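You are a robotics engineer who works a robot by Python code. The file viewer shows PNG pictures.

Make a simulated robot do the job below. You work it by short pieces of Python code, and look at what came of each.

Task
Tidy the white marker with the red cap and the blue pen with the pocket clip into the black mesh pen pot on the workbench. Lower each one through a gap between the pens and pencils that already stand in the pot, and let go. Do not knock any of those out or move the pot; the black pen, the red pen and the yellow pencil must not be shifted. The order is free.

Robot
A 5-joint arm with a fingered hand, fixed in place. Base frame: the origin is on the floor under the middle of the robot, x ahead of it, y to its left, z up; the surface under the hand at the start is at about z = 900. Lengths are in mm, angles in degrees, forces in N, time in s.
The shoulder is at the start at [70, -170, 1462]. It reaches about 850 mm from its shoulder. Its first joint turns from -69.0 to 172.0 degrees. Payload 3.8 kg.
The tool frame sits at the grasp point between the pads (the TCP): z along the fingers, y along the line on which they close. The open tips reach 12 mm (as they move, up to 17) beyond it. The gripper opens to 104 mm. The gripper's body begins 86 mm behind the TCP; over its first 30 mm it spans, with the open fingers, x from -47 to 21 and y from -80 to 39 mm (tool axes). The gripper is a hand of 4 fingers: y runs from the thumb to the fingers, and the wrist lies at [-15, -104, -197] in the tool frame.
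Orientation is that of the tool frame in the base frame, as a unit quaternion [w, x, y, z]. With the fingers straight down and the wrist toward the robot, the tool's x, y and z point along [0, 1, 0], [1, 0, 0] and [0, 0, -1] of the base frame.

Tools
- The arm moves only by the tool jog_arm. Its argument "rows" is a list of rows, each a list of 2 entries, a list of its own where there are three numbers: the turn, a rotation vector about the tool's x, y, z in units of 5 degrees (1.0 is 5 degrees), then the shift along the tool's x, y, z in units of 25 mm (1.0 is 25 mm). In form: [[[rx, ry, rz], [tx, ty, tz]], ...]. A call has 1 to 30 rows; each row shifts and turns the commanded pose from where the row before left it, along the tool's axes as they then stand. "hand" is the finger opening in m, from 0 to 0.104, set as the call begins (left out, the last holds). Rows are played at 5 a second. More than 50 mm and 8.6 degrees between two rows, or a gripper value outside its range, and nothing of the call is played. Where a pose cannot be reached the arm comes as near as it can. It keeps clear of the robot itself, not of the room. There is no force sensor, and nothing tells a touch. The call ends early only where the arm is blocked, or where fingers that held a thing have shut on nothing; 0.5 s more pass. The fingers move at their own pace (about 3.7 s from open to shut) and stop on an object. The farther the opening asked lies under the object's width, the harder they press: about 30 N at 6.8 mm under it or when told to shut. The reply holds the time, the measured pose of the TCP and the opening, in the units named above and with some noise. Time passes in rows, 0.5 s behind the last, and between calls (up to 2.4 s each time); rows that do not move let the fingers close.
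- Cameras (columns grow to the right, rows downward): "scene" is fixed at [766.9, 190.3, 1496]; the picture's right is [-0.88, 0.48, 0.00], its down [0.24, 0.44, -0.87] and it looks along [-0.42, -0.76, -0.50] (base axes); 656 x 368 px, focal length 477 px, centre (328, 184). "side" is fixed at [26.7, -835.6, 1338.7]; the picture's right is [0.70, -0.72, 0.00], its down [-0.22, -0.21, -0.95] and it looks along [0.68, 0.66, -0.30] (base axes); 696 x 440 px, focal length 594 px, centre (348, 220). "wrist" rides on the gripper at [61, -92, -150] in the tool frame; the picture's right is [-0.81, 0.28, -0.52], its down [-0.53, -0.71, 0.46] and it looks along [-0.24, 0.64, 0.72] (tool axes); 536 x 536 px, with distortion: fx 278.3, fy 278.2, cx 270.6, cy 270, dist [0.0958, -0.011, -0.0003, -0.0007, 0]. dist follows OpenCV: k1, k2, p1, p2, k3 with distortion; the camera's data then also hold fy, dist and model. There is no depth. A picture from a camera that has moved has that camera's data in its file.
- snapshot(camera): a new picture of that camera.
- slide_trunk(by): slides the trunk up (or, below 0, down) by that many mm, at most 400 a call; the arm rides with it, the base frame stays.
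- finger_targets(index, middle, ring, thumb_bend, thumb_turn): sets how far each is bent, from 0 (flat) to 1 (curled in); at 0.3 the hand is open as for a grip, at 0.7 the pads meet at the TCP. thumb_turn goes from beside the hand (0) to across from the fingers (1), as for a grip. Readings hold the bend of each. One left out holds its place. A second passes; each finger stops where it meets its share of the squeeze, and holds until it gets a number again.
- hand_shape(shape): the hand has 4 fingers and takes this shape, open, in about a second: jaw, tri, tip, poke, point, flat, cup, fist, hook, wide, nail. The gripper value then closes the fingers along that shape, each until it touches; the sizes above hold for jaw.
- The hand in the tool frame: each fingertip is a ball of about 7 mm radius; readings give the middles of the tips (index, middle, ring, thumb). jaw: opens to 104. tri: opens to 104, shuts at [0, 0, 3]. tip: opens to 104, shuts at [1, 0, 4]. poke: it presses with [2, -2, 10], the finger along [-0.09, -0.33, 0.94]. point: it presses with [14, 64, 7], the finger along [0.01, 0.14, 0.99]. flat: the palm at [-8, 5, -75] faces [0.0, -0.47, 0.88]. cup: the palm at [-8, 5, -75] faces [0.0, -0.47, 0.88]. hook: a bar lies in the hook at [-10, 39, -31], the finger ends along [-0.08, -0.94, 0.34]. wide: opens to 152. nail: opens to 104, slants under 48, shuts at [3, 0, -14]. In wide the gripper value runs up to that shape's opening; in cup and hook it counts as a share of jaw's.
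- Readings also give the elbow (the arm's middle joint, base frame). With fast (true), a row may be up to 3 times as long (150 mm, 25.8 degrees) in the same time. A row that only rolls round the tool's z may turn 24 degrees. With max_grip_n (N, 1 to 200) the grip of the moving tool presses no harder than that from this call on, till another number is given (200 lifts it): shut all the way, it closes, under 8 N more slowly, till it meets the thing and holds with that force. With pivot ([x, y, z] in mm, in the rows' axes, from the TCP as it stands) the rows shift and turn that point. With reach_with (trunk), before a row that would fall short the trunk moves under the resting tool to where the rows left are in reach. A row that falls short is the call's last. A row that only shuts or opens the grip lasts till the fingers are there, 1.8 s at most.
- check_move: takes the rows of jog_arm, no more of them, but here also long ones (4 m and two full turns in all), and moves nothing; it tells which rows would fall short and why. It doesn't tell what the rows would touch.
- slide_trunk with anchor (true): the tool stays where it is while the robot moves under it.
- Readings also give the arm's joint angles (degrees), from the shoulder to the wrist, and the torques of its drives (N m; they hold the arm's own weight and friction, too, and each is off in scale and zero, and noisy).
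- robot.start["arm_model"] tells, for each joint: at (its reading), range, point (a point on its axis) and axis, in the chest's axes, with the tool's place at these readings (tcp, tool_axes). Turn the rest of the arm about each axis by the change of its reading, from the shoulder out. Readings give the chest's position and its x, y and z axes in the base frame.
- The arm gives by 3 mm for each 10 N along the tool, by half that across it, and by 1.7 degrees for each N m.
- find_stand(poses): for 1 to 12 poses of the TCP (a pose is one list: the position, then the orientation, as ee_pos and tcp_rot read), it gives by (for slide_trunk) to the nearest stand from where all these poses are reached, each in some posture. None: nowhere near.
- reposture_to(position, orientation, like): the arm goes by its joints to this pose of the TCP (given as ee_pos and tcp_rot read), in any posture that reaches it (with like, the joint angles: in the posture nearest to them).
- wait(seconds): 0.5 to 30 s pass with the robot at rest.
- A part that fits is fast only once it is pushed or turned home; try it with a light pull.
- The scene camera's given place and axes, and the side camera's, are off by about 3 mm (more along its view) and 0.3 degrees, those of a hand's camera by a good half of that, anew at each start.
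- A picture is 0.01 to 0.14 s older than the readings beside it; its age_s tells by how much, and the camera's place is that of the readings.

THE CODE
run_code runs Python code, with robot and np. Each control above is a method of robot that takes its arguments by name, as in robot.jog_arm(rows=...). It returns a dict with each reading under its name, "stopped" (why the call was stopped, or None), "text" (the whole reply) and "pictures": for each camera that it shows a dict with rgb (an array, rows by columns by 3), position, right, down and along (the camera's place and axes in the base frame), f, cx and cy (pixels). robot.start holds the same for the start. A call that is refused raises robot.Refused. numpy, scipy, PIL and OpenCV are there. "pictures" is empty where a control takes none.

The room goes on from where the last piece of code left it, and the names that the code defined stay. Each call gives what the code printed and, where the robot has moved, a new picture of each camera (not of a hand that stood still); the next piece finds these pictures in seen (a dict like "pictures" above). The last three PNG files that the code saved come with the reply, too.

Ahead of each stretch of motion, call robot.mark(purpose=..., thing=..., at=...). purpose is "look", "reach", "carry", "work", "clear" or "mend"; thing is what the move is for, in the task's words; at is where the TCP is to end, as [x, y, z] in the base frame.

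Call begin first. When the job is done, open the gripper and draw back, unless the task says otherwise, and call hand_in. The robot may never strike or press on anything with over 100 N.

Request:
begin()

```text
The code runs in /workdir/runs/start0.
time_s: 0.0
ee_pos: [538.3, -485.4, 1152.7]
tcp_rot: [-0.001, 0.707, 0.707, 0.0]
finger_gap: 103.5
shape: jaw
bend: [0.3, 0.3, 0.3, 0.3, 0.97]
fingertips: [[6.2, 58.1, 3.4], [-10.1, 58.7, 3.8], [-27.9, 59.0, 0.7], [-0.2, -59.0, 2.1]]
joint angles: [-53.0, 124.1, 0.0, 83.9, 0.0, 6.1, 124.1]
joint torques: [11.42, 7.76, 0.04, -3.64, -0.08, -0.29, -0.08]
elbow: [240.0, -453.2, 1555.6]
trunk travel left (down, up): [-914.0, 26.0]
chest position: [0.3, 0.2, 1461.5]
chest axes: [[1.0, 0.0, -0.0001], [0.0, 1.0, 0.0003], [0.0001, -0.0003, 1.0]]
at 0 s; pictures: scene, wrist, side
```

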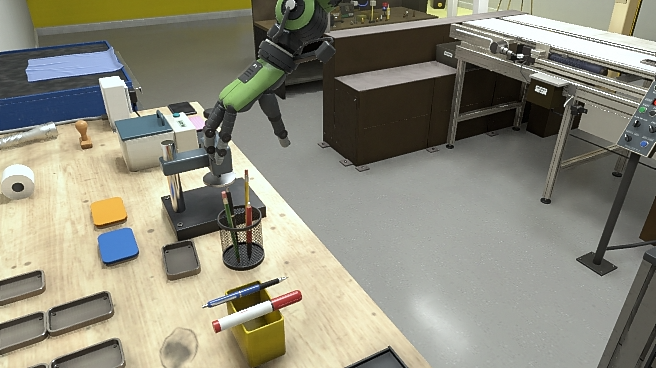

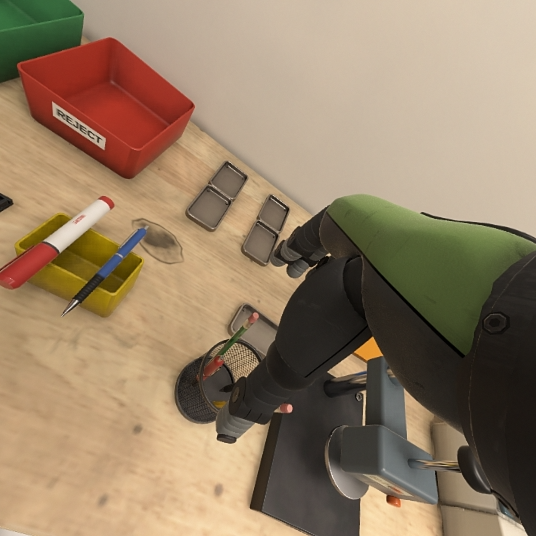

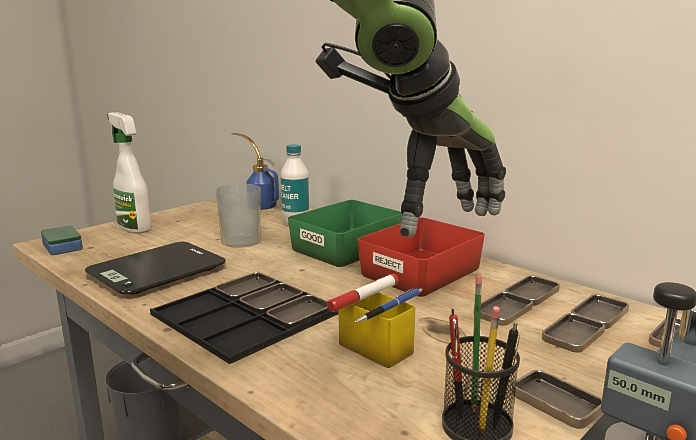

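```python
import json
from PIL import Image
s=robot.start
for k,v in s.items():
    if k not in('pictures',): print(k, v)
for c,p in s['pictures'].items():
    print(c,{k:(v if k!='rgb' else v.shape) for k,v in p.items()})
def crop(p,box,scale,name):
    im=Image.fromarray(p['rgb']).crop(box)
    im=im.resize((im.width*scale,im.height*scale),Image.BICUBIC); im.save(name)
crop(s['pictures']['scene'],(180,155,330,368),5,'a.png')
crop(s['pictures']['side'],(310,255,550,440),5,'b.png')
crop(s['pictures']['wrist'],(0,170,310,450),4,'c.png')
```

```text
stopped None
text time_s: 0.0
ee_pos: [538.3, -485.4, 1152.7]
tcp_rot: [-0.001, 0.707, 0.707, 0.0]
finger_gap: 103.5
shape: jaw
bend: [0.3, 0.3, 0.3, 0.3, 0.97]
fingertips: [[6.2, 58.1, 3.4], [-10.1, 58.7, 3.8], [-27.9, 59.0, 0.7], [-0.2, -59.0, 2.1]]
joint angles: [-53.0, 124.1, 0.0, 83.9, 0.0, 6.1, 124.1]
joint torques: [11.42, 7.76, 0.04, -3.64, -0.08, -0.29, -0.08]
elbow: [240.0, -453.2, 1555.6]
trunk travel left (down, up): [-914.0, 26.0]
chest position: [0.3, 0.2, 1461.5]
chest axes: [[1.0, 0.0, -0.0001], [0.0, 1.0, 0.0003], [0.0001, -0.0003, 1.0]]
time_s 0.0
ee_pos [538.3, -485.4, 1152.7]
tcp_rot [-0.001, 0.707, 0.707, 0.0]
finger_gap 103.5
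shape jaw
bend [0.3, 0.3, 0.3, 0.3, 0.97]
fingertips [[6.2, 58.1, 3.4], [-10.1, 58.7, 3.8], [-27.9, 59.0, 0.7], [-0.2, -59.0, 2.1]]
joint angles [-53.0, 124.1, 0.0, 83.9, 0.0, 6.1, 124.1]
joint torques [11.42, 7.76, 0.04, -3.64, -0.08, -0.29, -0.08]
elbow [240.0, -453.2, 1555.6]
trunk travel left (down, up) [-914.0, 26.0]
chest position [0.3, 0.2, 1461.5]
chest axes [[1.0, 0.0, -0.0001], [0.0, 1.0, 0.0003], [0.0001, -0.0003, 1.0]]
arm_model {'at': [-52.99, 124.13, 0.0, 83.91, 0.0, 6.1, 124.12], 'range': [[-66.0, 170.0], [-23.0, 147.0], [0.0, 0.0], [2.0, 144.0], [0.0, 0.0], [-115.0, 115.0], [-172.0, 172.0]], 'point': [[69.9, -100.0, 0.1], [69.9, -169.2, 0.1], [115.6, -253.5, 34.5], [239.9, -450.2, 91.2], [309.8, -482.6, 34.9], [434.3, -499.5, -111.2], [467.5, -499.5, -155.2]], 'axis': [[0.0, -1.0, 0.0003], [-0.602, 0.0002, 0.7985], [0.0, 0.0, 0.0], [0.661, 0.5612, 0.4981], [0.0, 0.0, 0.0], [0.661, 0.5612, 0.4981], [0.6019, 0.0, -0.7986]], 'slides': [False, False, False, False, False, False, False], 'tcp': [538.8, -484.6, -308.5], 'tool_axes': [[-0.0002, 1.0, -0.0002], [1.0, 0.0002, 0.0001], [0.0001, -0.0002, -1.0]]}
scene {'position': array([ 766.9,  190.3, 1496. ]), 'right': array([-0.877 ,  0.4804,  0.    ]), 'down': array([ 0.2395,  0.4372, -0.8669]), 'along': array([-0.4165, -0.7603, -0.4985]), 'f': 477.2, 'cx': 328.0, 'cy': 184.0, 'age_s': 0.089, 'rgb': (368, 656, 3)}
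wrist {'position': array([ 447.3, -423.6, 1302.2]), 'right': array([ 0.2762, -0.8107,  0.5162]), 'down': array([-0.7133, -0.5328, -0.4552]), 'along': array([ 0.6442, -0.2425, -0.7254]), 'f': 278.3, 'cx': 270.6, 'cy': 270.0, 'fy': 278.2, 'dist': array([ 0.0958, -0.011 , -0.0003, -0.0007,  0.    ]), 'model': 'radial', 'age_s': 0.074, 'rgb': (536, 536, 3)}
side {'position': array([  26.7, -835.6, 1338.7]), 'right': array([ 0.6963, -0.7178,  0.    ]), 'down': array([-0.2151, -0.2086, -0.9541]), 'along': array([ 0.6848,  0.6643, -0.2996]), 'f': 594.5, 'cx': 348.0, 'cy': 220.0, 'age_s': 0.099, 'rgb': (440, 696, 3)}
at 0 s; pictures: a.png, b.png, c.png
```

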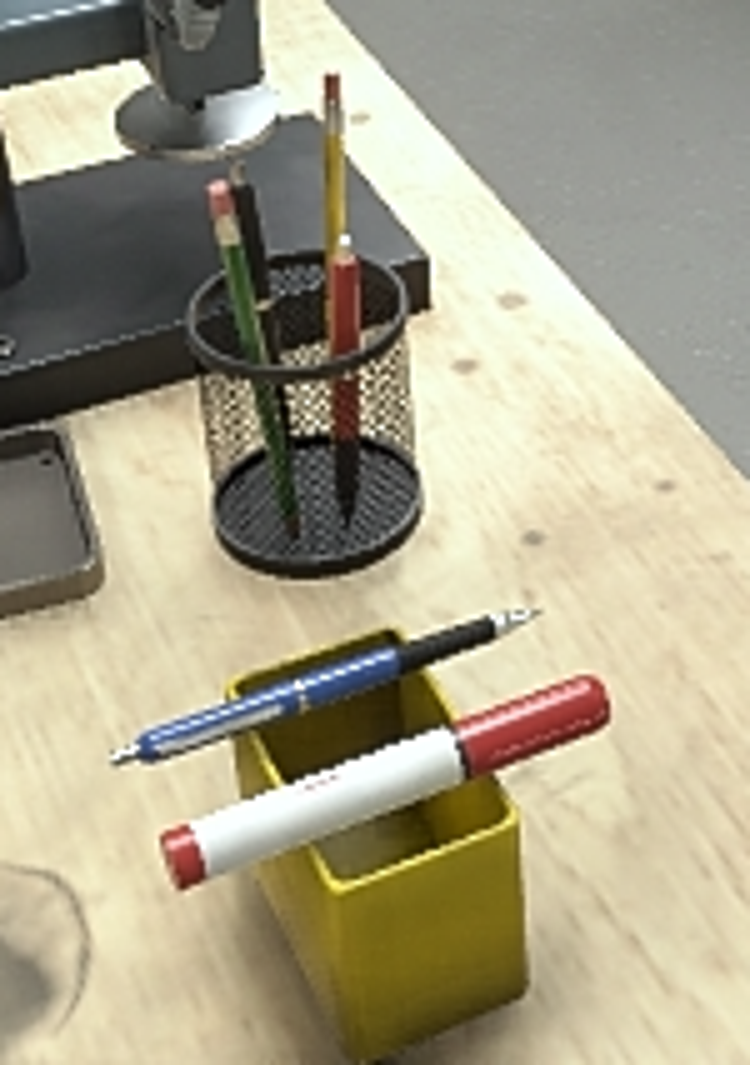

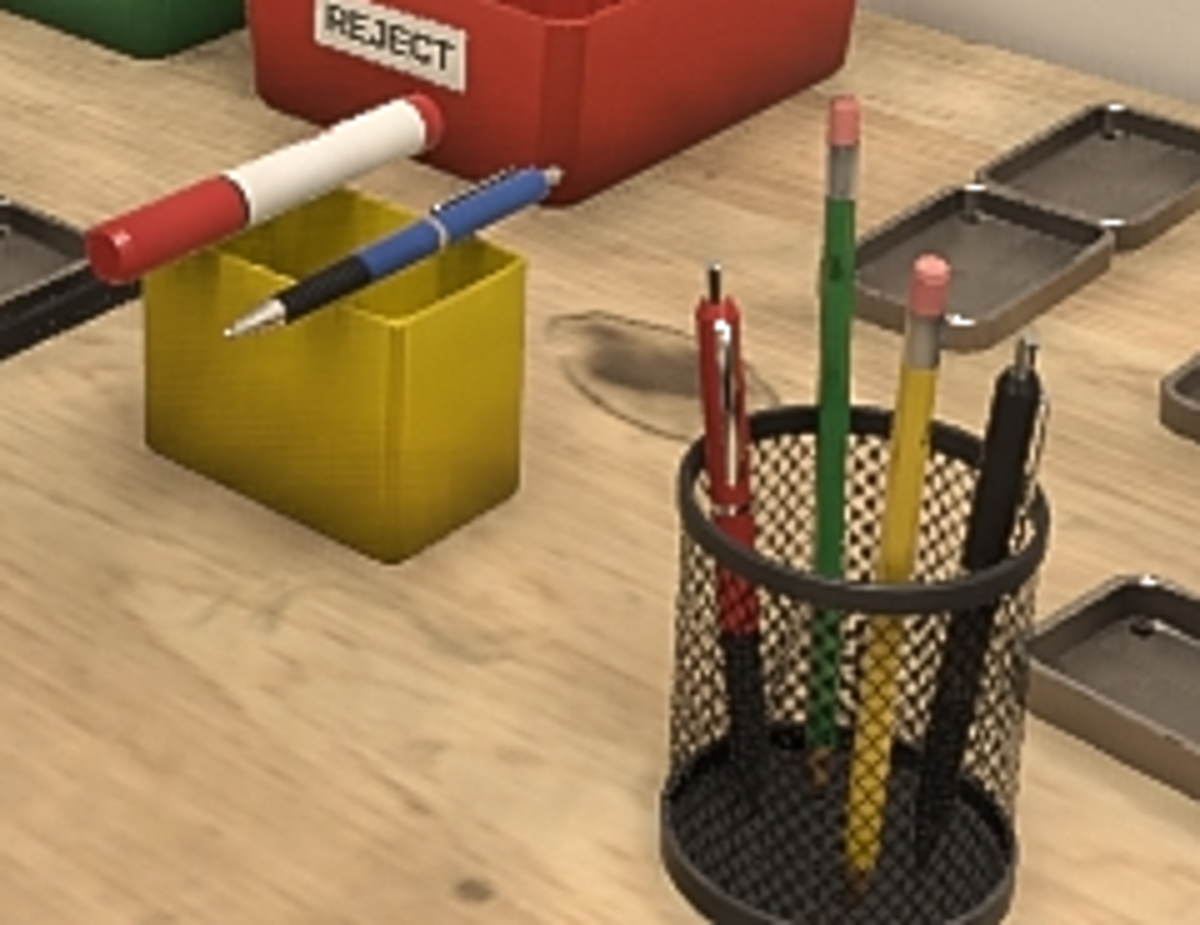

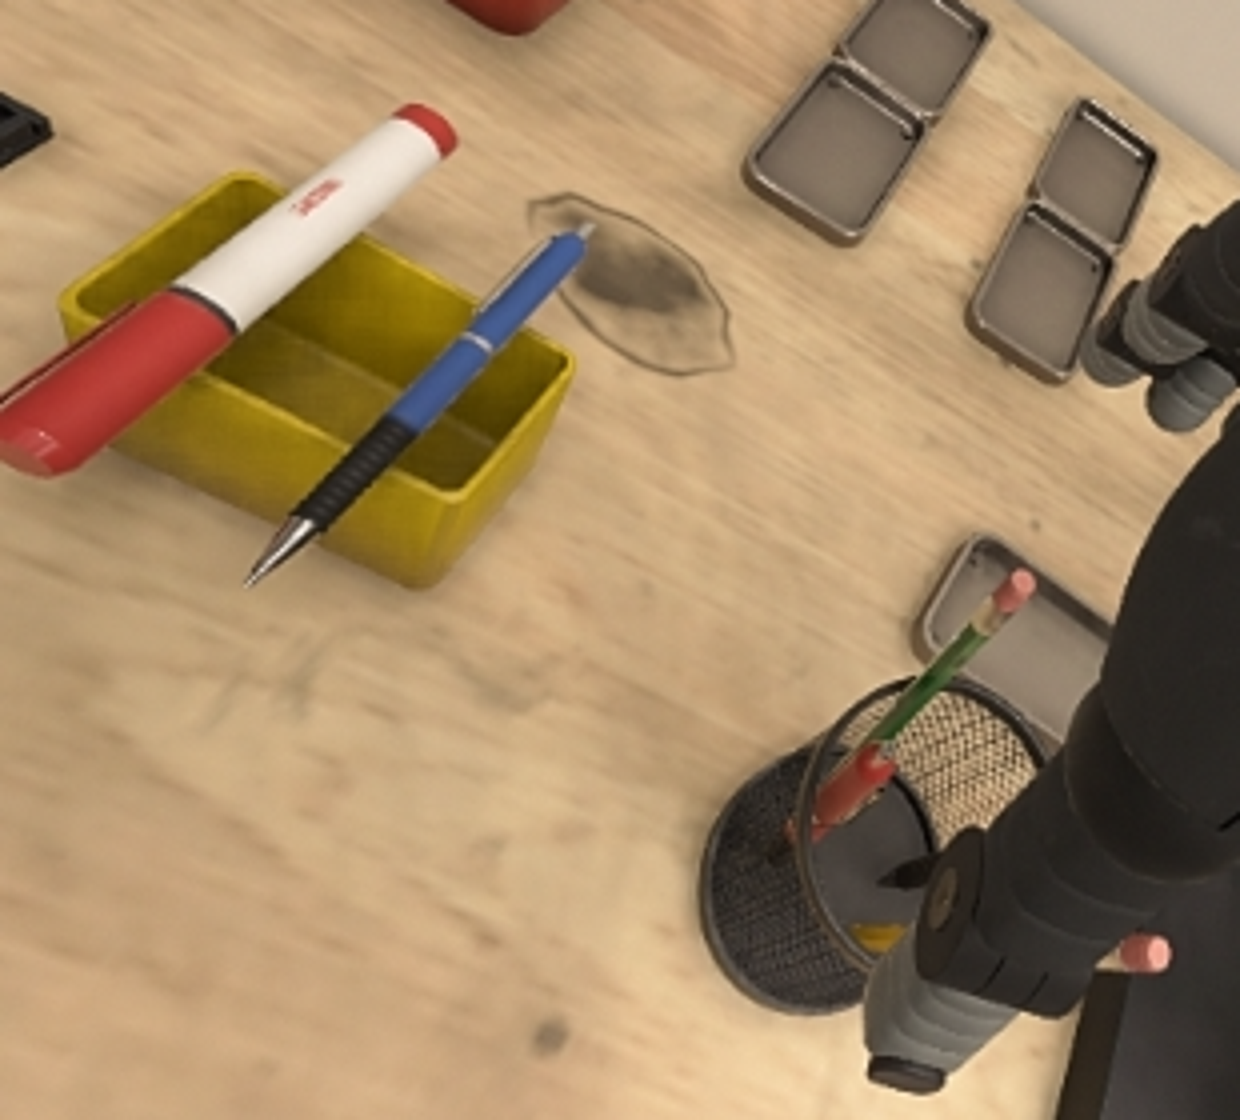

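```python
import cv2
from scipy.spatial.transform import Rotation as Ro
from scipy.optimize import least_squares
np.set_printoptions(precision=2,suppress=True,linewidth=160)
P0=s['pictures']
def ray(p,uv):
    u,v=uv
    if 'dist' in p:
        K=np.array([[p['f'],0,p['cx']],[0,p['fy'],p['cy']],[0,0,1]])
        x,y=cv2.undistortPoints(np.array([[[u,v]]],float),K,np.array(p['dist']))[0,0]
    else:
        x,y=(u-p['cx'])/p['f'],(v-p['cy'])/p['f']
    d=x*np.array(p['right'])+y*np.array(p['down'])+np.array(p['along'])
    return np.array(p['position'],float),d/np.linalg.norm(d)
def proj(p,X):
    X=np.atleast_2d(X)-p['position']
    c=np.stack([X@p['right'],X@p['down'],X@p['along']],1)
    if 'dist' in p:
        K=np.array([[p['f'],0,p['cx']],[0,p['fy'],p['cy']],[0,0,1]])
        return cv2.projectPoints(c.reshape(-1,1,3),np.zeros(3),np.zeros(3),K,np.array(p['dist']))[0].reshape(-1,2)
    return np.stack([p['cx']+p['f']*c[:,0]/c[:,2],p['cy']+p['f']*c[:,1]/c[:,2]],1)
def tri(obs):
    A=np.zeros((3,3));b=np.zeros(3)
    for p,uv in obs:
        o,d=ray(p,uv);M=np.eye(3)-np.outer(d,d);A+=M;b+=M@o
    X=np.linalg.solve(A,b)
    return X,[proj(p,X)[0]-uv for p,uv in obs]
def onz(p,uv,z):
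    o,d=ray(p,uv);return o+d*(z-o[2])/d[2]
sc=lambda x,y:(P0['scene'],(180+x/5,155+y/5))
sd=lambda x,y:(P0['side'],(310+x/5,255+y/5))
wr=lambda x,y:(P0['wrist'],(x/4,170+y/4))
pts={
'pen_tip':[sc(541,611),sd(224,335),wr(246,585)],
'pen_btn':[sc(111,759),sd(561,174),wr(593,226)],
'pen_ring':[sc(301,693),sd(438,231),wr(478,343)],
'pen_grip':[sc(399,660),sd(364,268),wr(403,425)],
'mk_end':[sc(177,858),sd(432,120),wr(432,124)],
'mk_cap':[sc(603,700),sd(103,256),wr(25,447)],
'mk_ring':[sc(460,750),sd(234,198),wr(205,310)],
'green_top':[sc(217,184),sd(843,99),wr(1022,580)],
'yel_top':[sc(332,74),sd(932,260),wr(1156,953)],
'red_top':[sc(345,238),sd(715,264),wr(886,748)],
'blk_top':[sc(238,166),sd(1028,341)],
'green_bot':[sc(297,541),sd(818,797)],
'red_bot':[sc(346,530),sd(757,815)],
'blk_bot':[sd(920,868),wr(878,882)],
'box_c1':[sc(393,630),sd(397,322),wr(455,497)],
'box_c2':[sc(228,685),sd(525,258),wr(573,358)],
'box_c3':[sc(335,888),sd(345,188),wr(243,174)],
'box_c4':[sc(517,812),wr(62,300)],
}
W={}
for k,o in pts.items():
    X,r=tri(o);W[k]=X;print(k,X,np.array(r).ravel())
```

```text
pen_tip [ 537.72 -355.69  981.95] [ 1.65  1.41  1.9  -2.09  0.88  1.72]
pen_btn [ 677.9  -356.83  982.61] [ 1.43  1.41  0.75 -1.65  1.19  0.96]
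pen_ring [ 620.31 -356.4   983.73] [ 0.4   1.19  0.01 -1.79  1.21  1.75]
pen_grip [ 588.56 -356.62  983.33] [ 0.15  1.06  0.02 -1.72  0.87  1.89]
mk_end [ 674.86 -307.52  986.42] [-0.1   1.14 -0.68 -1.85  1.59  2.36]
mk_cap [ 541.87 -305.58  986.82] [ 0.48  1.43  1.45 -2.3  -0.92  3.27]
mk_ring [ 589.09 -307.18  988.09] [-0.17  0.9  -0.11 -1.58  0.63  2.16]
green_top [ 587.07 -503.15 1077.05] [ 1.38  2.17  1.32 -2.79  1.66  1.22]
yel_top [ 524.97 -562.47 1076.53] [ 0.75  1.53  0.81 -1.98  1.73  1.2 ]
red_top [ 546.79 -496.88 1047.04] [ 0.93  1.93  0.82 -2.66  1.78  1.82]
blk_top [ 561.74 -567.79 1046.16] [ 1.16  0.86  2.03 -1.45]
green_bot [ 569.01 -521.34  905.5 ] [ 1.09  0.55  1.72 -0.87]
red_bot [ 550.74 -516.28  907.38] [ 1.12  0.53  1.8  -0.87]
blk_bot [ 562.23 -550.93  903.35] [ 0.01 -0.01  0.   -0.03]
box_c1 [ 581.27 -376.58  976.68] [ 1.27  1.22  1.07 -1.69  1.09  1.09]
box_c2 [ 635.95 -376.72  976.92] [ 1.4   1.44  0.89 -1.84  1.26  1.08]
box_c3 [ 639.32 -290.02  972.  ] [-2.47  1.47 -7.7  -3.08 11.18  5.6 ]
box_c4 [ 580.45 -282.84  982.09] [ 0.72  0.08  1.44 -0.4 ]
at 0 s; pictures: none, as the robot has not moved
```

```python
AM=s['arm_model']
q0=np.array(AM['at']);PT=np.array(AM['point']);AX=np.array(AM['axis']);RG=np.array(AM['range'])
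J=[0,1,3,5,6]
T0R=np.array(AM['tool_axes']).T; T0p=np.array(AM['tcp'])
u,_,vt=np.linalg.svd(T0R);T0R=u@vt
CH=np.array([0.3,0.2,1461.5])
def fk(q5,h=1461.5,full=False):
    R=np.eye(3);t=np.zeros(3);pp=[]
    for j,q in zip(J,q5):
        a=AX[j]/np.linalg.norm(AX[j])
        Rj=Ro.from_rotvec(a*np.radians(q-q0[j])).as_matrix()
        pp.append(R@PT[j]+t)
        t=R@(PT[j]-Rj@PT[j])+t;R=R@Rj
    c=np.array([CH[0],CH[1],h])
    if full: return R@T0p+t+c,R@T0R,np.array(pp)+c
    return R@T0p+t+c,R@T0R
print(fk(q0[J],full=True))
LO=RG[J,0];HI=RG[J,1]
# several snapshots averaged for less grain
def avg(cam,n=6):
    ps=[robot.snapshot(camera=cam)['pictures'][cam] for _ in range(n)]
    p=dict(ps[-1]);p['rgb']=np.mean([x['rgb'].astype(float) for x in ps],0).round().astype(np.uint8)
    for k in('position','right','down','along'): p[k]=np.mean([x[k] for x in ps],0)
    return p
A0={c:avg(c,4) for c in('scene','side','wrist')}
crop(A0['scene'],(205,160,285,280),10,'a.png')
crop(A0['side'],(425,265,545,440),7,'b.png')
crop(A0['side'],(300,0,540,250),5,'c.png')
```

```text
(array([ 539.1, -484.4, 1153. ]), array([[-0.,  1.,  0.],
       [ 1.,  0., -0.],
       [-0.,  0., -1.]]), array([[  70.2,  -99.8, 1461.6],
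       [  70.2, -169. , 1461.6],
       [ 240.2, -450. , 1552.7],
       [ 434.6, -499.3, 1350.3],
       [ 467.8, -499.3, 1306.3]]))
at 0 s; pictures: a.png, b.png, c.png
```

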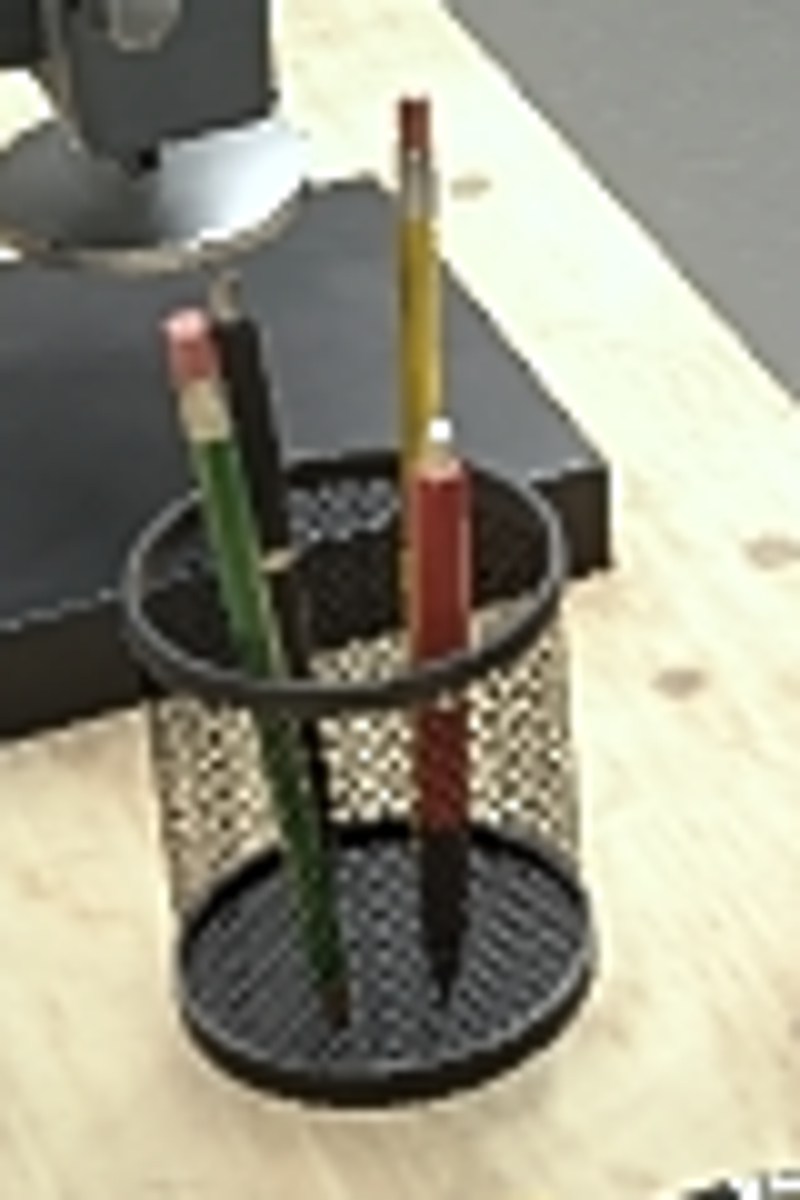

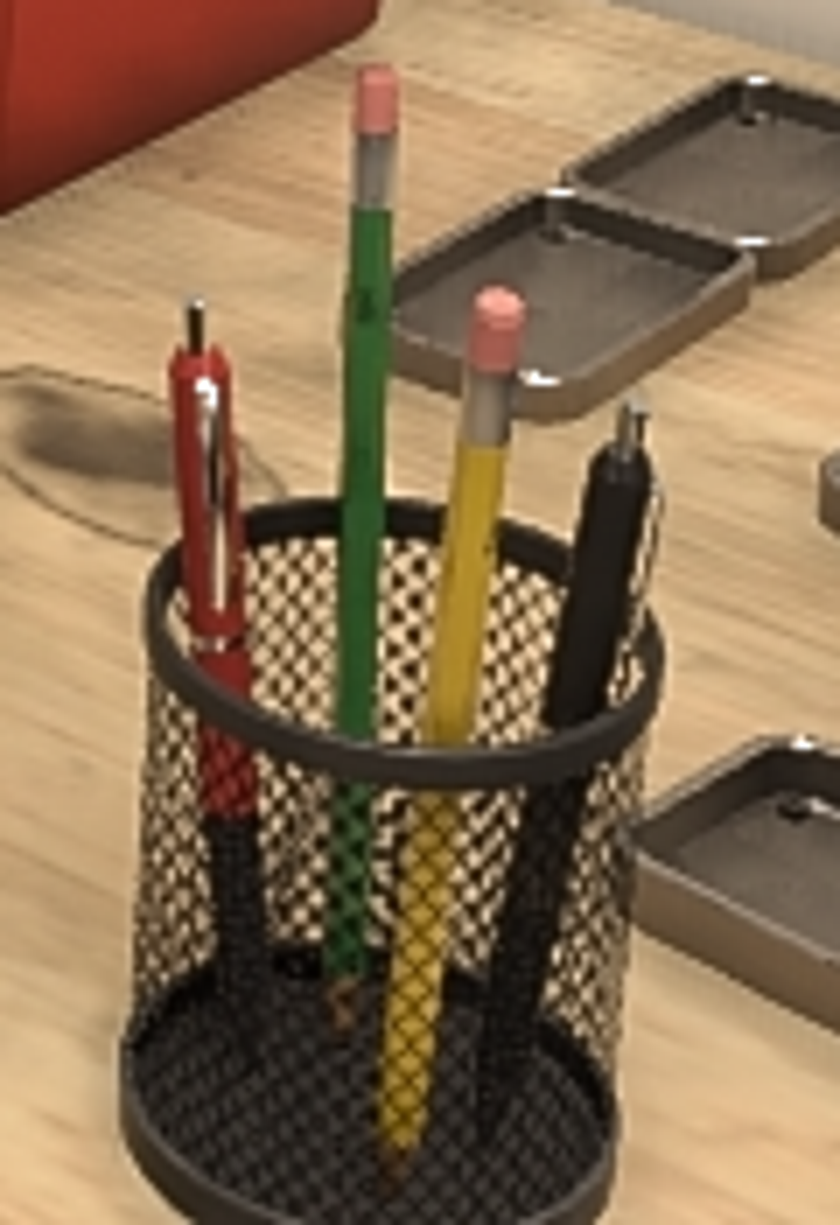

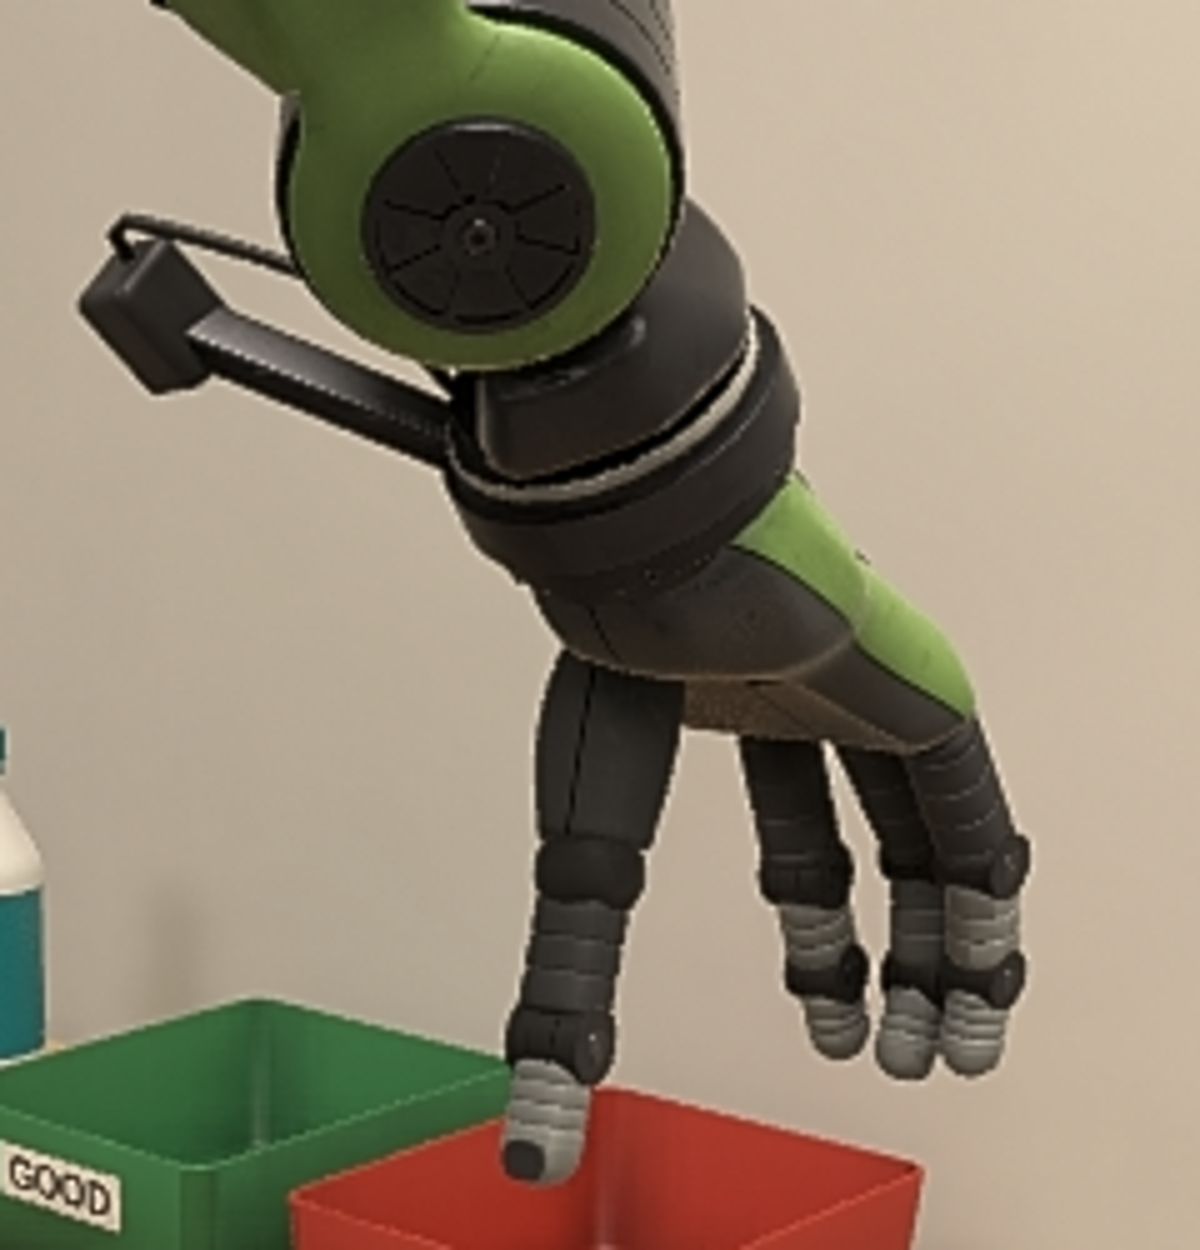

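```python
from PIL import ImageDraw
def q2R(q): return Ro.from_quat([q[1],q[2],q[3],q[0]]).as_matrix()
def R2q(R):
    q=Ro.from_matrix(R).as_quat();return [float(q[3]),float(q[0]),float(q[1]),float(q[2])]
def over(p,box,scale,name,balls=(),lines=(),grid=0):
    im=Image.fromarray(p['rgb']).crop(box)
    im=im.resize((im.width*scale,im.height*scale),Image.BICUBIC);d=ImageDraw.Draw(im)
    f=lambda X:(proj(p,X)-np.array(box[:2]))*scale
    for X,r in balls:
        c=f(X)[0];rr=r*p['f']/((X-p['position'])@p['along'])*scale
        d.ellipse([c[0]-rr,c[1]-rr,c[0]+rr,c[1]+rr],outline=(0,255,255))
    for L in lines:
        d.line([tuple(x) for x in f(np.array(L))],fill=(255,0,255),width=1)
    im.save(name)
R=q2R(s['tcp_rot']);tips=np.array(s['ee_pos'])+np.array(s['fingertips'])@R.T
print(tips)
over(A0['scene'],(195,110,300,185),10,'a.png',[(t,7) for t in tips])
over(A0['side'],(390,170,520,245),9,'b.png',[(t,7) for t in tips])
over(A0['wrist'],(170,220,340,450),5,'c.png',[(t,7) for t in tips])
for c in A0: print(c,proj(A0[c],tips))
```

```text
[[ 596.4  -479.2  1149.23]
 [ 596.99 -495.49 1148.8 ]
 [ 597.3  -513.3  1151.88]
 [ 479.3  -485.6  1150.68]]
scene [[218.92 163.13]
 [215.48 159.35]
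 [211.78 153.35]
 [285.08 145.49]]
side [[470.48 205.99]
 [483.05 209.02]
 [497.3  209.46]
 [411.45 228.96]]
wrist [[279.8  261.05]
 [295.89 271.67]
 [315.43 281.31]
 [232.94 425.66]]
at 0 s; pictures: a.png, b.png, c.png
```

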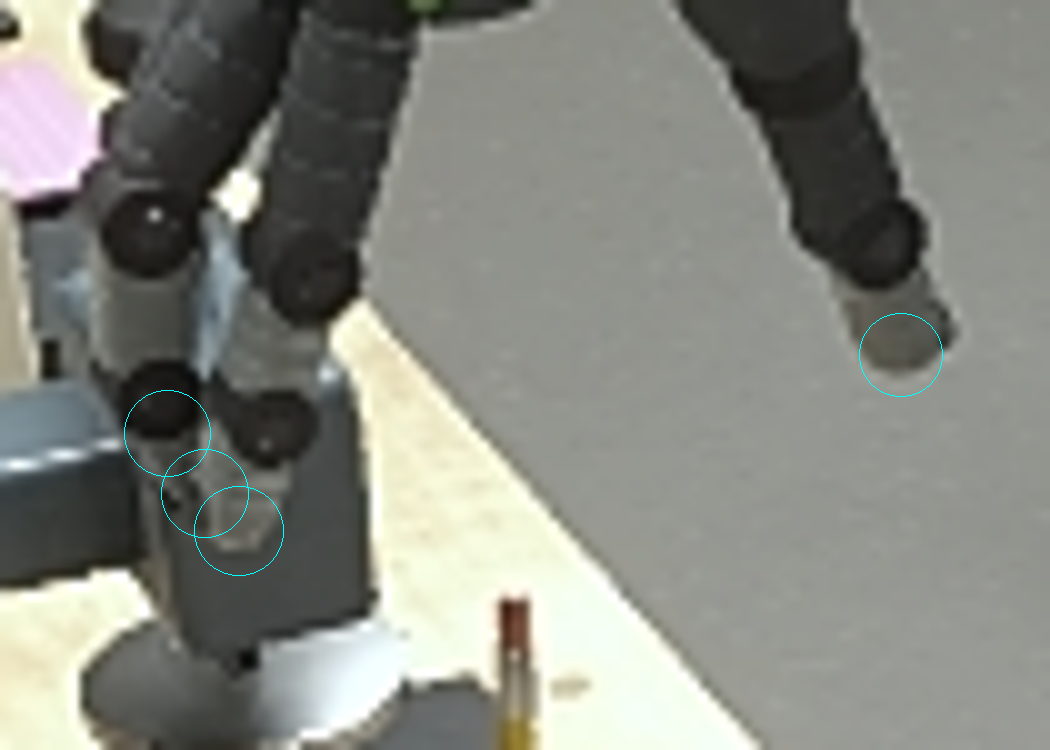

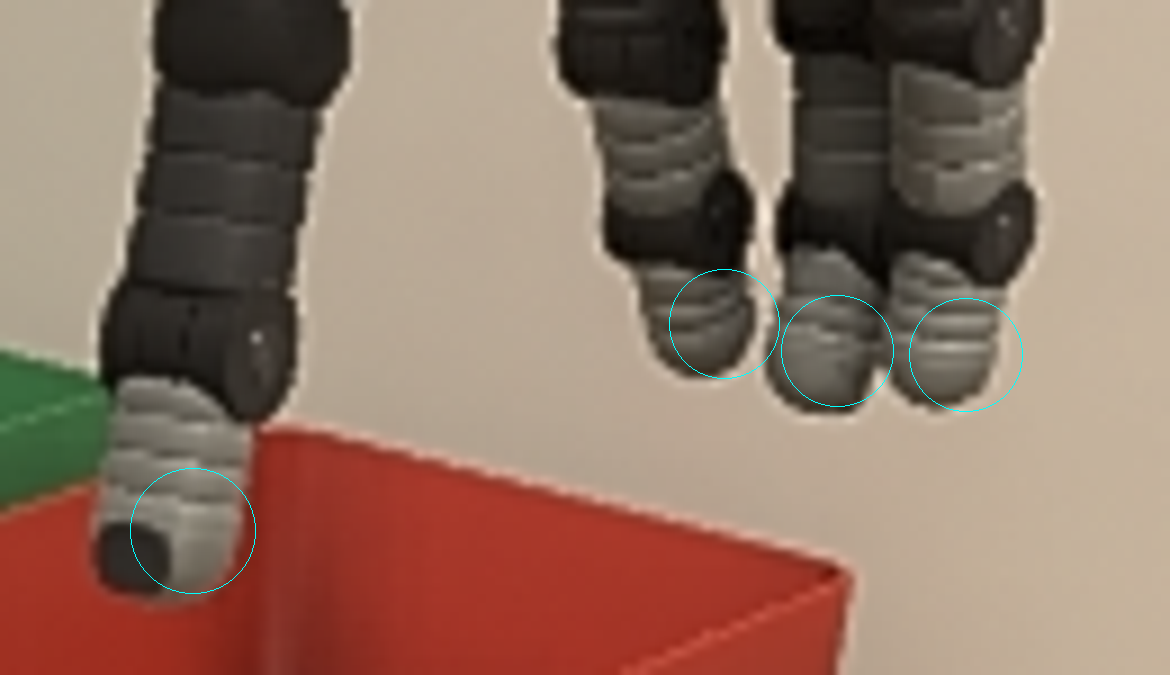

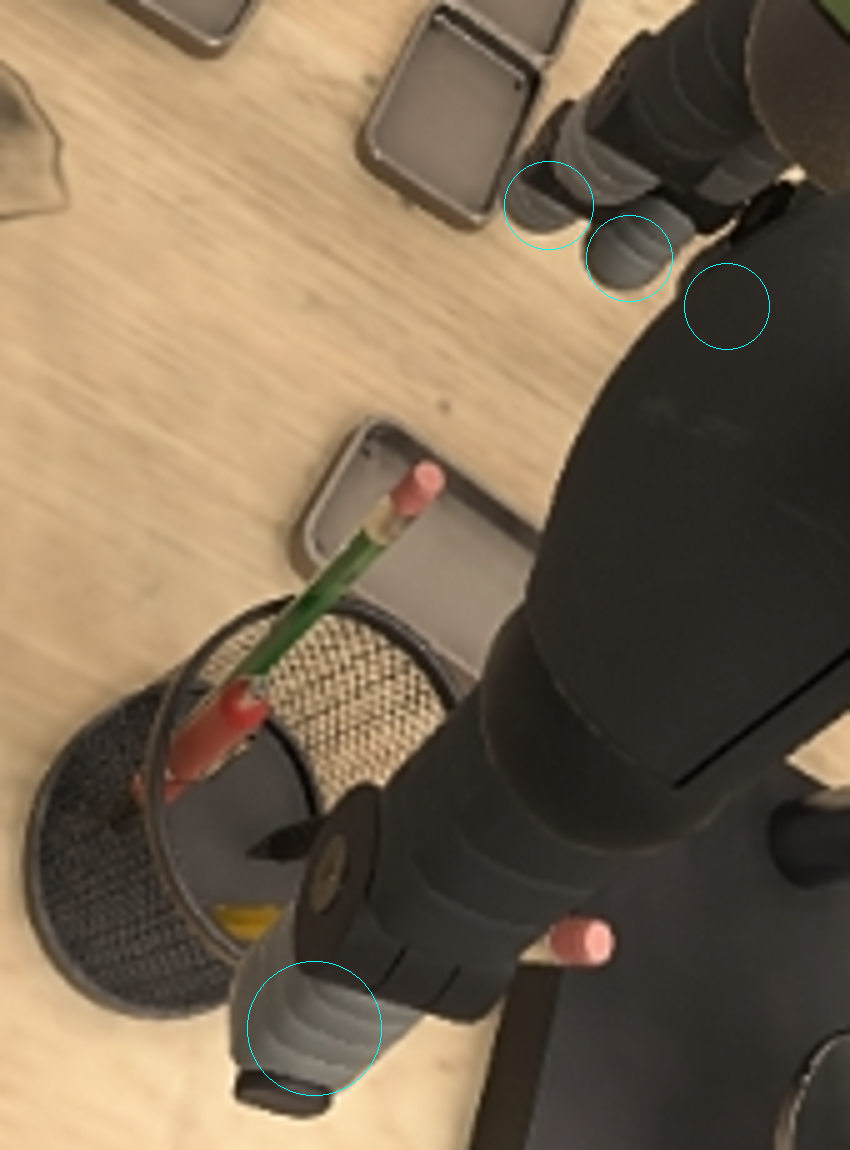

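```python
def px(box,scale): return lambda x,y:(box[0]+x/scale,box[1]+y/scale)
a=px((195,110),10);b=px((390,170),9);c=px((170,220),5)
for k in A0: A0[k]['cam']=k; P0[k]['cam']=k
known=[(A0['scene'],a(897,328),tips[3]),(A0['scene'],a(240,510),tips[0]),
(A0['side'],b(700,326),tips[0]),(A0['side'],b(819,360),tips[1]),(A0['side'],b(941,358),tips[2]),(A0['side'],b(168,536),tips[3]),
(A0['wrist'],c(545,192),tips[0]),(A0['wrist'],c(628,250),tips[1]),(A0['wrist'],c(305,1017),tips[3])]
a=px((205,160),10);b=px((425,265),7)
rim=[(A0['scene'],a(*u)) for u in[(133,597),(345,688),(562,555),(350,455),(200,665),(480,650),(200,505),(500,478)]]+\
[(A0['side'],b(*u)) for u in[(150,605),(440,756),(657,655),(370,500),(250,716),(580,733),(250,512),(540,535)]]+\
[(A0['wrist'],c(*u)) for u in[(156,790),(187,690),(290,603),(400,635),(450,695),(187,905),(230,957)]]
pts.pop('box_c3');pts.pop('box_c4')
pts['box_c3']=[sc(335,888),wr(243,174)]
pts['box_c4']=[sc(517,812),wr(62,300)]
pts['green_top']=[(A0['scene'],a(184,322)),(A0['side'],b(377,70)),(A0['wrist'],c(428,476))]
pts['yel_top']=[(A0['scene'],a(414,100)),(A0['side'],b(499,298)),(A0['wrist'],c(598,942))]
pts['red_top']=[(A0['scene'],a(440,425)),(A0['side'],b(196,299)),(A0['wrist'],c(259,686))]
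pts['blk_top']=[(A0['scene'],a(226,274)),(A0['side'],b(633,404))]
pts['green_bot']=[(A0['scene'],a(343,1030)),(A0['side'],b(341,1040))]
pts['red_bot']=[(A0['scene'],a(443,1010)),(A0['side'],b(253,1075))]
CAMS=['scene','side','wrist']
CAL={k:np.zeros(6) for k in CAMS}
def cor(p,cal=None):
    cal=CAL if cal is None else cal
    d=cal[p['cam']];M=np.array([p['right'],p['down'],p['along']]).T
    M2=M@Ro.from_rotvec(np.radians(d[3:])).as_matrix()
    q=dict(p);q['position']=p['position']+M@d[:3];q['right'],q['down'],q['along']=M2.T
    return q
def bundle():
    names=list(pts)
    X0=np.concatenate([np.zeros(18),[557,-534,1000,40]]+[tri(pts[k])[0] for k in names])
    def res(x):
        cal={k:x[6*i:6*i+6] for i,k in enumerate(CAMS)};r=[]
        for k in CAMS:
            sg=np.array([2,2,4,.25,.25,.25])*(0.6 if k=='wrist' else 1);r+=list(cal[k]/sg)
        for p,uv,X in known: r+=list((proj(cor(p,cal),X)[0]-uv)/0.8)
        for p,uv in rim:
            Y=onz(cor(p,cal),uv,x[20]);r.append((np.hypot(*(Y[:2]-x[18:20]))-x[21])/1.0)
        for i,k in enumerate(names):
            for p,uv in pts[k]: r+=list((proj(cor(p,cal),x[22+3*i:25+3*i])[0]-uv)/0.6)
        return np.array(r)
    o=least_squares(res,X0,loss='soft_l1');x=o.x
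    for i,k in enumerate(CAMS): CAL[k]=x[6*i:6*i+6]
    for i,k in enumerate(names): W[k]=x[22+3*i:25+3*i]
    print(CAL,'rim',x[18:22],'rms',np.sqrt(np.mean(o.fun**2)))
    return x[18:22]
POT=bundle()
for k in pts: print(k,W[k],np.array([proj(cor(p),W[k])[0]-uv for p,uv in pts[k]]).ravel())
W['yel_bot']=onz(cor(A0['side']),b(388,1205),904);print(W['yel_bot'])
for n in('green','red','yel','blk'):
    for e in('top','bot'):
        d=W[n+'_'+e][:2]-POT[:2];print(n,e,d,np.hypot(*d),np.degrees(np.arctan2(d[1],d[0])))
```

```text
{'scene': array([-0.68,  1.66, -1.12, -0.19,  0.11,  0.03]), 'side': array([ 2.72, -0.62, -0.56,  0.03, -0.02,  0.21]), 'wrist': array([ 0.38,  1.52,  0.93, -0.01,  0.13, -0.08])} rim [ 555.6  -533.84  997.05   39.22] rms 0.7065453336337595
pen_tip [ 538.99 -355.87  979.44] [ 0.58 -0.    1.2   0.03 -0.14 -0.09]
pen_btn [ 679.53 -356.96  980.04] [ 0.4   0.11  0.05  0.06  0.23 -0.2 ]
pen_ring [ 621.92 -356.3   981.23] [-0.66 -0.05 -0.77 -0.02  0.08  0.17]
pen_grip [ 590.33 -356.65  980.81] [-1.09 -0.18 -0.58  0.12 -0.02  0.06]
mk_end [ 676.46 -306.8   984.12] [-0.96  0.02 -1.75 -0.38  0.03  0.61]
mk_cap [ 544.31 -305.77  984.28] [-1.31  0.22  1.43 -0.38 -0.51  0.47]
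mk_ring [ 591.15 -307.01  985.56] [-1.58 -0.24 -0.6   0.23 -0.06 -0.01]
green_top [ 588.25 -504.08 1074.02] [ 0.33  0.68  0.15 -0.3   0.1   0.08]
yel_top [ 525.51 -563.86 1074.26] [-0.16 -0.28  0.02  0.04 -0.14  0.01]
red_top [ 547.82 -497.62 1044.54] [-0.08  0.66 -0.13 -0.24  0.2   0.2 ]
blk_top [ 562.98 -567.21 1044.7 ] [ 0.25  0.19  0.14 -0.1 ]
green_bot [ 571.58 -519.48  903.53] [-0.05 -0.03 -0.03  0.02]
red_bot [ 552.49 -514.57  904.12] [ 0.21  0.1   0.13 -0.06]
blk_bot [ 561.61 -552.81  904.81] [-0.16  0.07  0.19 -0.06]
box_c1 [ 582.47 -376.75  974.18] [ 0.34 -0.2   0.27  0.29 -0.08 -0.33]
box_c2 [ 637.35 -376.85  974.34] [ 0.46  0.12  0.12 -0.    0.16 -0.14]
box_c3 [ 636.73 -282.61  974.23] [ 0.8   0.13  0.32 -0.18]
box_c4 [ 581.15 -282.76  976.51] [ 0.21  0.03  0.09 -0.06]
[ 538.84 -549.32  904.  ]
green top [32.64 29.76] 44.17080734491696 42.356881942051565
green bot [15.97 14.36] 21.4790330865352 41.96421491017222
red top [-7.79 36.22] 37.0496357836393 102.13007860124708
red bot [-3.12 19.27] 19.51963509091847 99.18414155185346
yel top [-30.1  -30.01] 42.50565329842826 -135.07911586040436
yel bot [-16.77 -15.48] 22.82035634016021 -137.28494471858255
blk top [  7.38 -33.36] 34.17078891840975 -77.53231976944642
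blk bot [  6.01 -18.97] 19.89848609535002 -72.42812039097038
at 0 s; pictures: none, as the robot has not moved
```

```python
rng=np.random.default_rng(0)
HMAX=1487;HMIN=950
WT=T0R.T@(PT[5]-T0p);AT=T0R.T@AX[6];AT/=np.linalg.norm(AT);print(WT,AT)
def rot(a,ang):
    a=np.array(a,float);return Ro.from_rotvec(a/np.linalg.norm(a)*np.radians(ang)).as_matrix()
AXn=[x/ (np.linalg.norm(x)+1e-12) for x in AX]
S0=PT[1]
q4g=np.linspace(2,144,285)
Wg=np.array([rot(AXn[3],q-q0[3])@(PT[5]-PT[3])+PT[3]-S0 for q in q4g]);Dg=np.linalg.norm(Wg,axis=1)
im=int(np.argmax(Dg));print('max reach',Dg.max(),q4g[im],Dg[-1])
def rv(a,ang,v): # vectorised rotation, radians
    ang=np.asarray(ang)[:,None];v=np.broadcast_to(v,(len(ang),3))
    return v*np.cos(ang)+np.cross(a,v)*np.sin(ang)+a*(v@a)[:,None]*(1-np.cos(ang))
def arm3(Wp,hs,br):
    d=Wp-np.array([CH[0],CH[1],0])-S0-np.outer(hs,[0,0,1]);D=np.linalg.norm(d,axis=1)
    q4=np.interp(-D,-Dg[im:],q4g[im:],left=np.nan,right=np.nan)
    w=rv(AXn[3],np.radians(q4-q0[3]),PT[5]-PT[3])+PT[3]-S0
    a=AXn[1];y=AXn[0]
    C=(w@a)*(a@y);A=w@y-C;B=np.cross(a,w)@y
    with np.errstate(invalid='ignore'):
        t2=np.arctan2(B,A)+br*np.arccos((d@y-C)/np.hypot(A,B))
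    w2=rv(a,t2,w)
    t1=np.arctan2(np.cross(w2,d)@y,(w2*d).sum(1)-(w2@y)*(d@y))
    n=rv(y,t1,rv(a,t2,AXn[3]))
    wrap=lambda x:(x+180)%360-180
    return wrap(np.degrees(t1)+q0[0]),wrap(np.degrees(t2)+q0[1]),q4,n
def wrist2(q1,q2,q4,R):
    R3=rot(AXn[0],q1-q0[0])@rot(AXn[1],q2-q0[1])@rot(AXn[3],q4-q0[3])
    M=R3.T@R@T0R.T;a=M@AXn[6]
    t6=np.degrees(np.arctan2(np.cross(AXn[6],a)@AXn[5],AXn[6]@a))
    t7=np.degrees(Ro.from_matrix(rot(AXn[5],t6).T@M).as_rotvec()@AXn[6])
    wrap=lambda x:(x+180)%360-180
    return wrap(t6+q0[5]),wrap(t7+q0[6])
def ik6(p,R,lim=True,hmax=HMAX):
    Wp=p+R@WT;a=R@AT;hs=np.arange(HMIN,hmax,3.);out=[]
    for br in(1,-1):
        q1,q2,q4,n=arm3(Wp,hs,br);e=n@a
        for i in np.where(e[:-1]*e[1:]<0)[0]:
            h=hs[i]+3*e[i]/(e[i]-e[i+1]);x=arm3(Wp,np.array([h]),br)
            q=np.array([x[0][0],x[1][0],x[2][0],*wrist2(x[0][0],x[1][0],x[2][0],R)])
            if not lim or (np.all(q>=LO) and np.all(q<=HI)): out.append(np.r_[q,h])
    return out
print(ik6(np.array(s['ee_pos']),q2R(s['tcp_rot'])))
def graspR(side,al,phi):
    z=np.array([np.cos(np.radians(al)),0,-np.sin(np.radians(al))]);y=np.array([0,side,0.])
    return rot([1,0,0],phi)@np.array([np.cross(y,z),y,z]).T
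for nm,p in(('mk cap',[560,-306,985]),('pen far',[655,-357,981])):
  for side in(1,-1):
    for al in((15,30,45,60,75,90) if nm=='mk cap' else (70,80,90,100,110)):
        for phi in(-30,-15,0,15,30,45):
            o=ik6(np.array(p,float),graspR(side,al,phi))
            if o: print(nm,side,al,phi,[x.round().astype(int).tolist() for x in o])
```

```text
[ -14.92 -104.48 -197.31] [0.  0.6 0.8]
max reach 625.7571858256827 11.0 254.50124268108155
[array([ -53.03,  123.98,   83.74,    6.36,  124.03, 1461.66]), array([ 126.9 ,   32.44,   17.93, -107.97,  -32.39,  965.65])]
mk cap 1 15 -30 [[-19, 116, 121, -3, -3, 1094]]
mk cap 1 15 -15 [[-13, 109, 118, 6, 5, 1067]]
mk cap 1 15 0 [[-2, 107, 114, 15, 21, 987], [-5, 103, 115, 13, 16, 1023]]
mk cap 1 15 30 [[7, 87, 112, 17, 34, 969], [-2, 77, 111, 19, 21, 1061]]
mk cap 1 15 45 [[-3, 61, 105, 26, 20, 1117]]
mk cap 1 30 -30 [[-26, 131, 119, -4, 16, 1129]]
mk cap 1 30 -15 [[-18, 123, 115, 10, 23, 1081]]
mk cap 1 45 -30 [[-36, 143, 114, -1, 34, 1180]]
mk cap 1 45 -15 [[-12, 143, 98, 38, 50, 964], [-22, 135, 108, 20, 40, 1091]]
mk cap -1 15 45 [[3, 25, 122, -74, 154, 1264]]
mk cap -1 30 30 [[7, 24, 121, -83, 132, 1276]]
mk cap -1 30 45 [[-58, 146, 120, -45, -84, 1268]]
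mk cap -1 45 45 [[-58, 144, 112, -25, -96, 1294]]
mk cap -1 60 45 [[-61, 145, 101, -5, -104, 1324]]
pen far -1 90 30 [[71, 20, 42, -112, 71, 1195]]
at 0 s; pictures: none, as the robot has not moved
```

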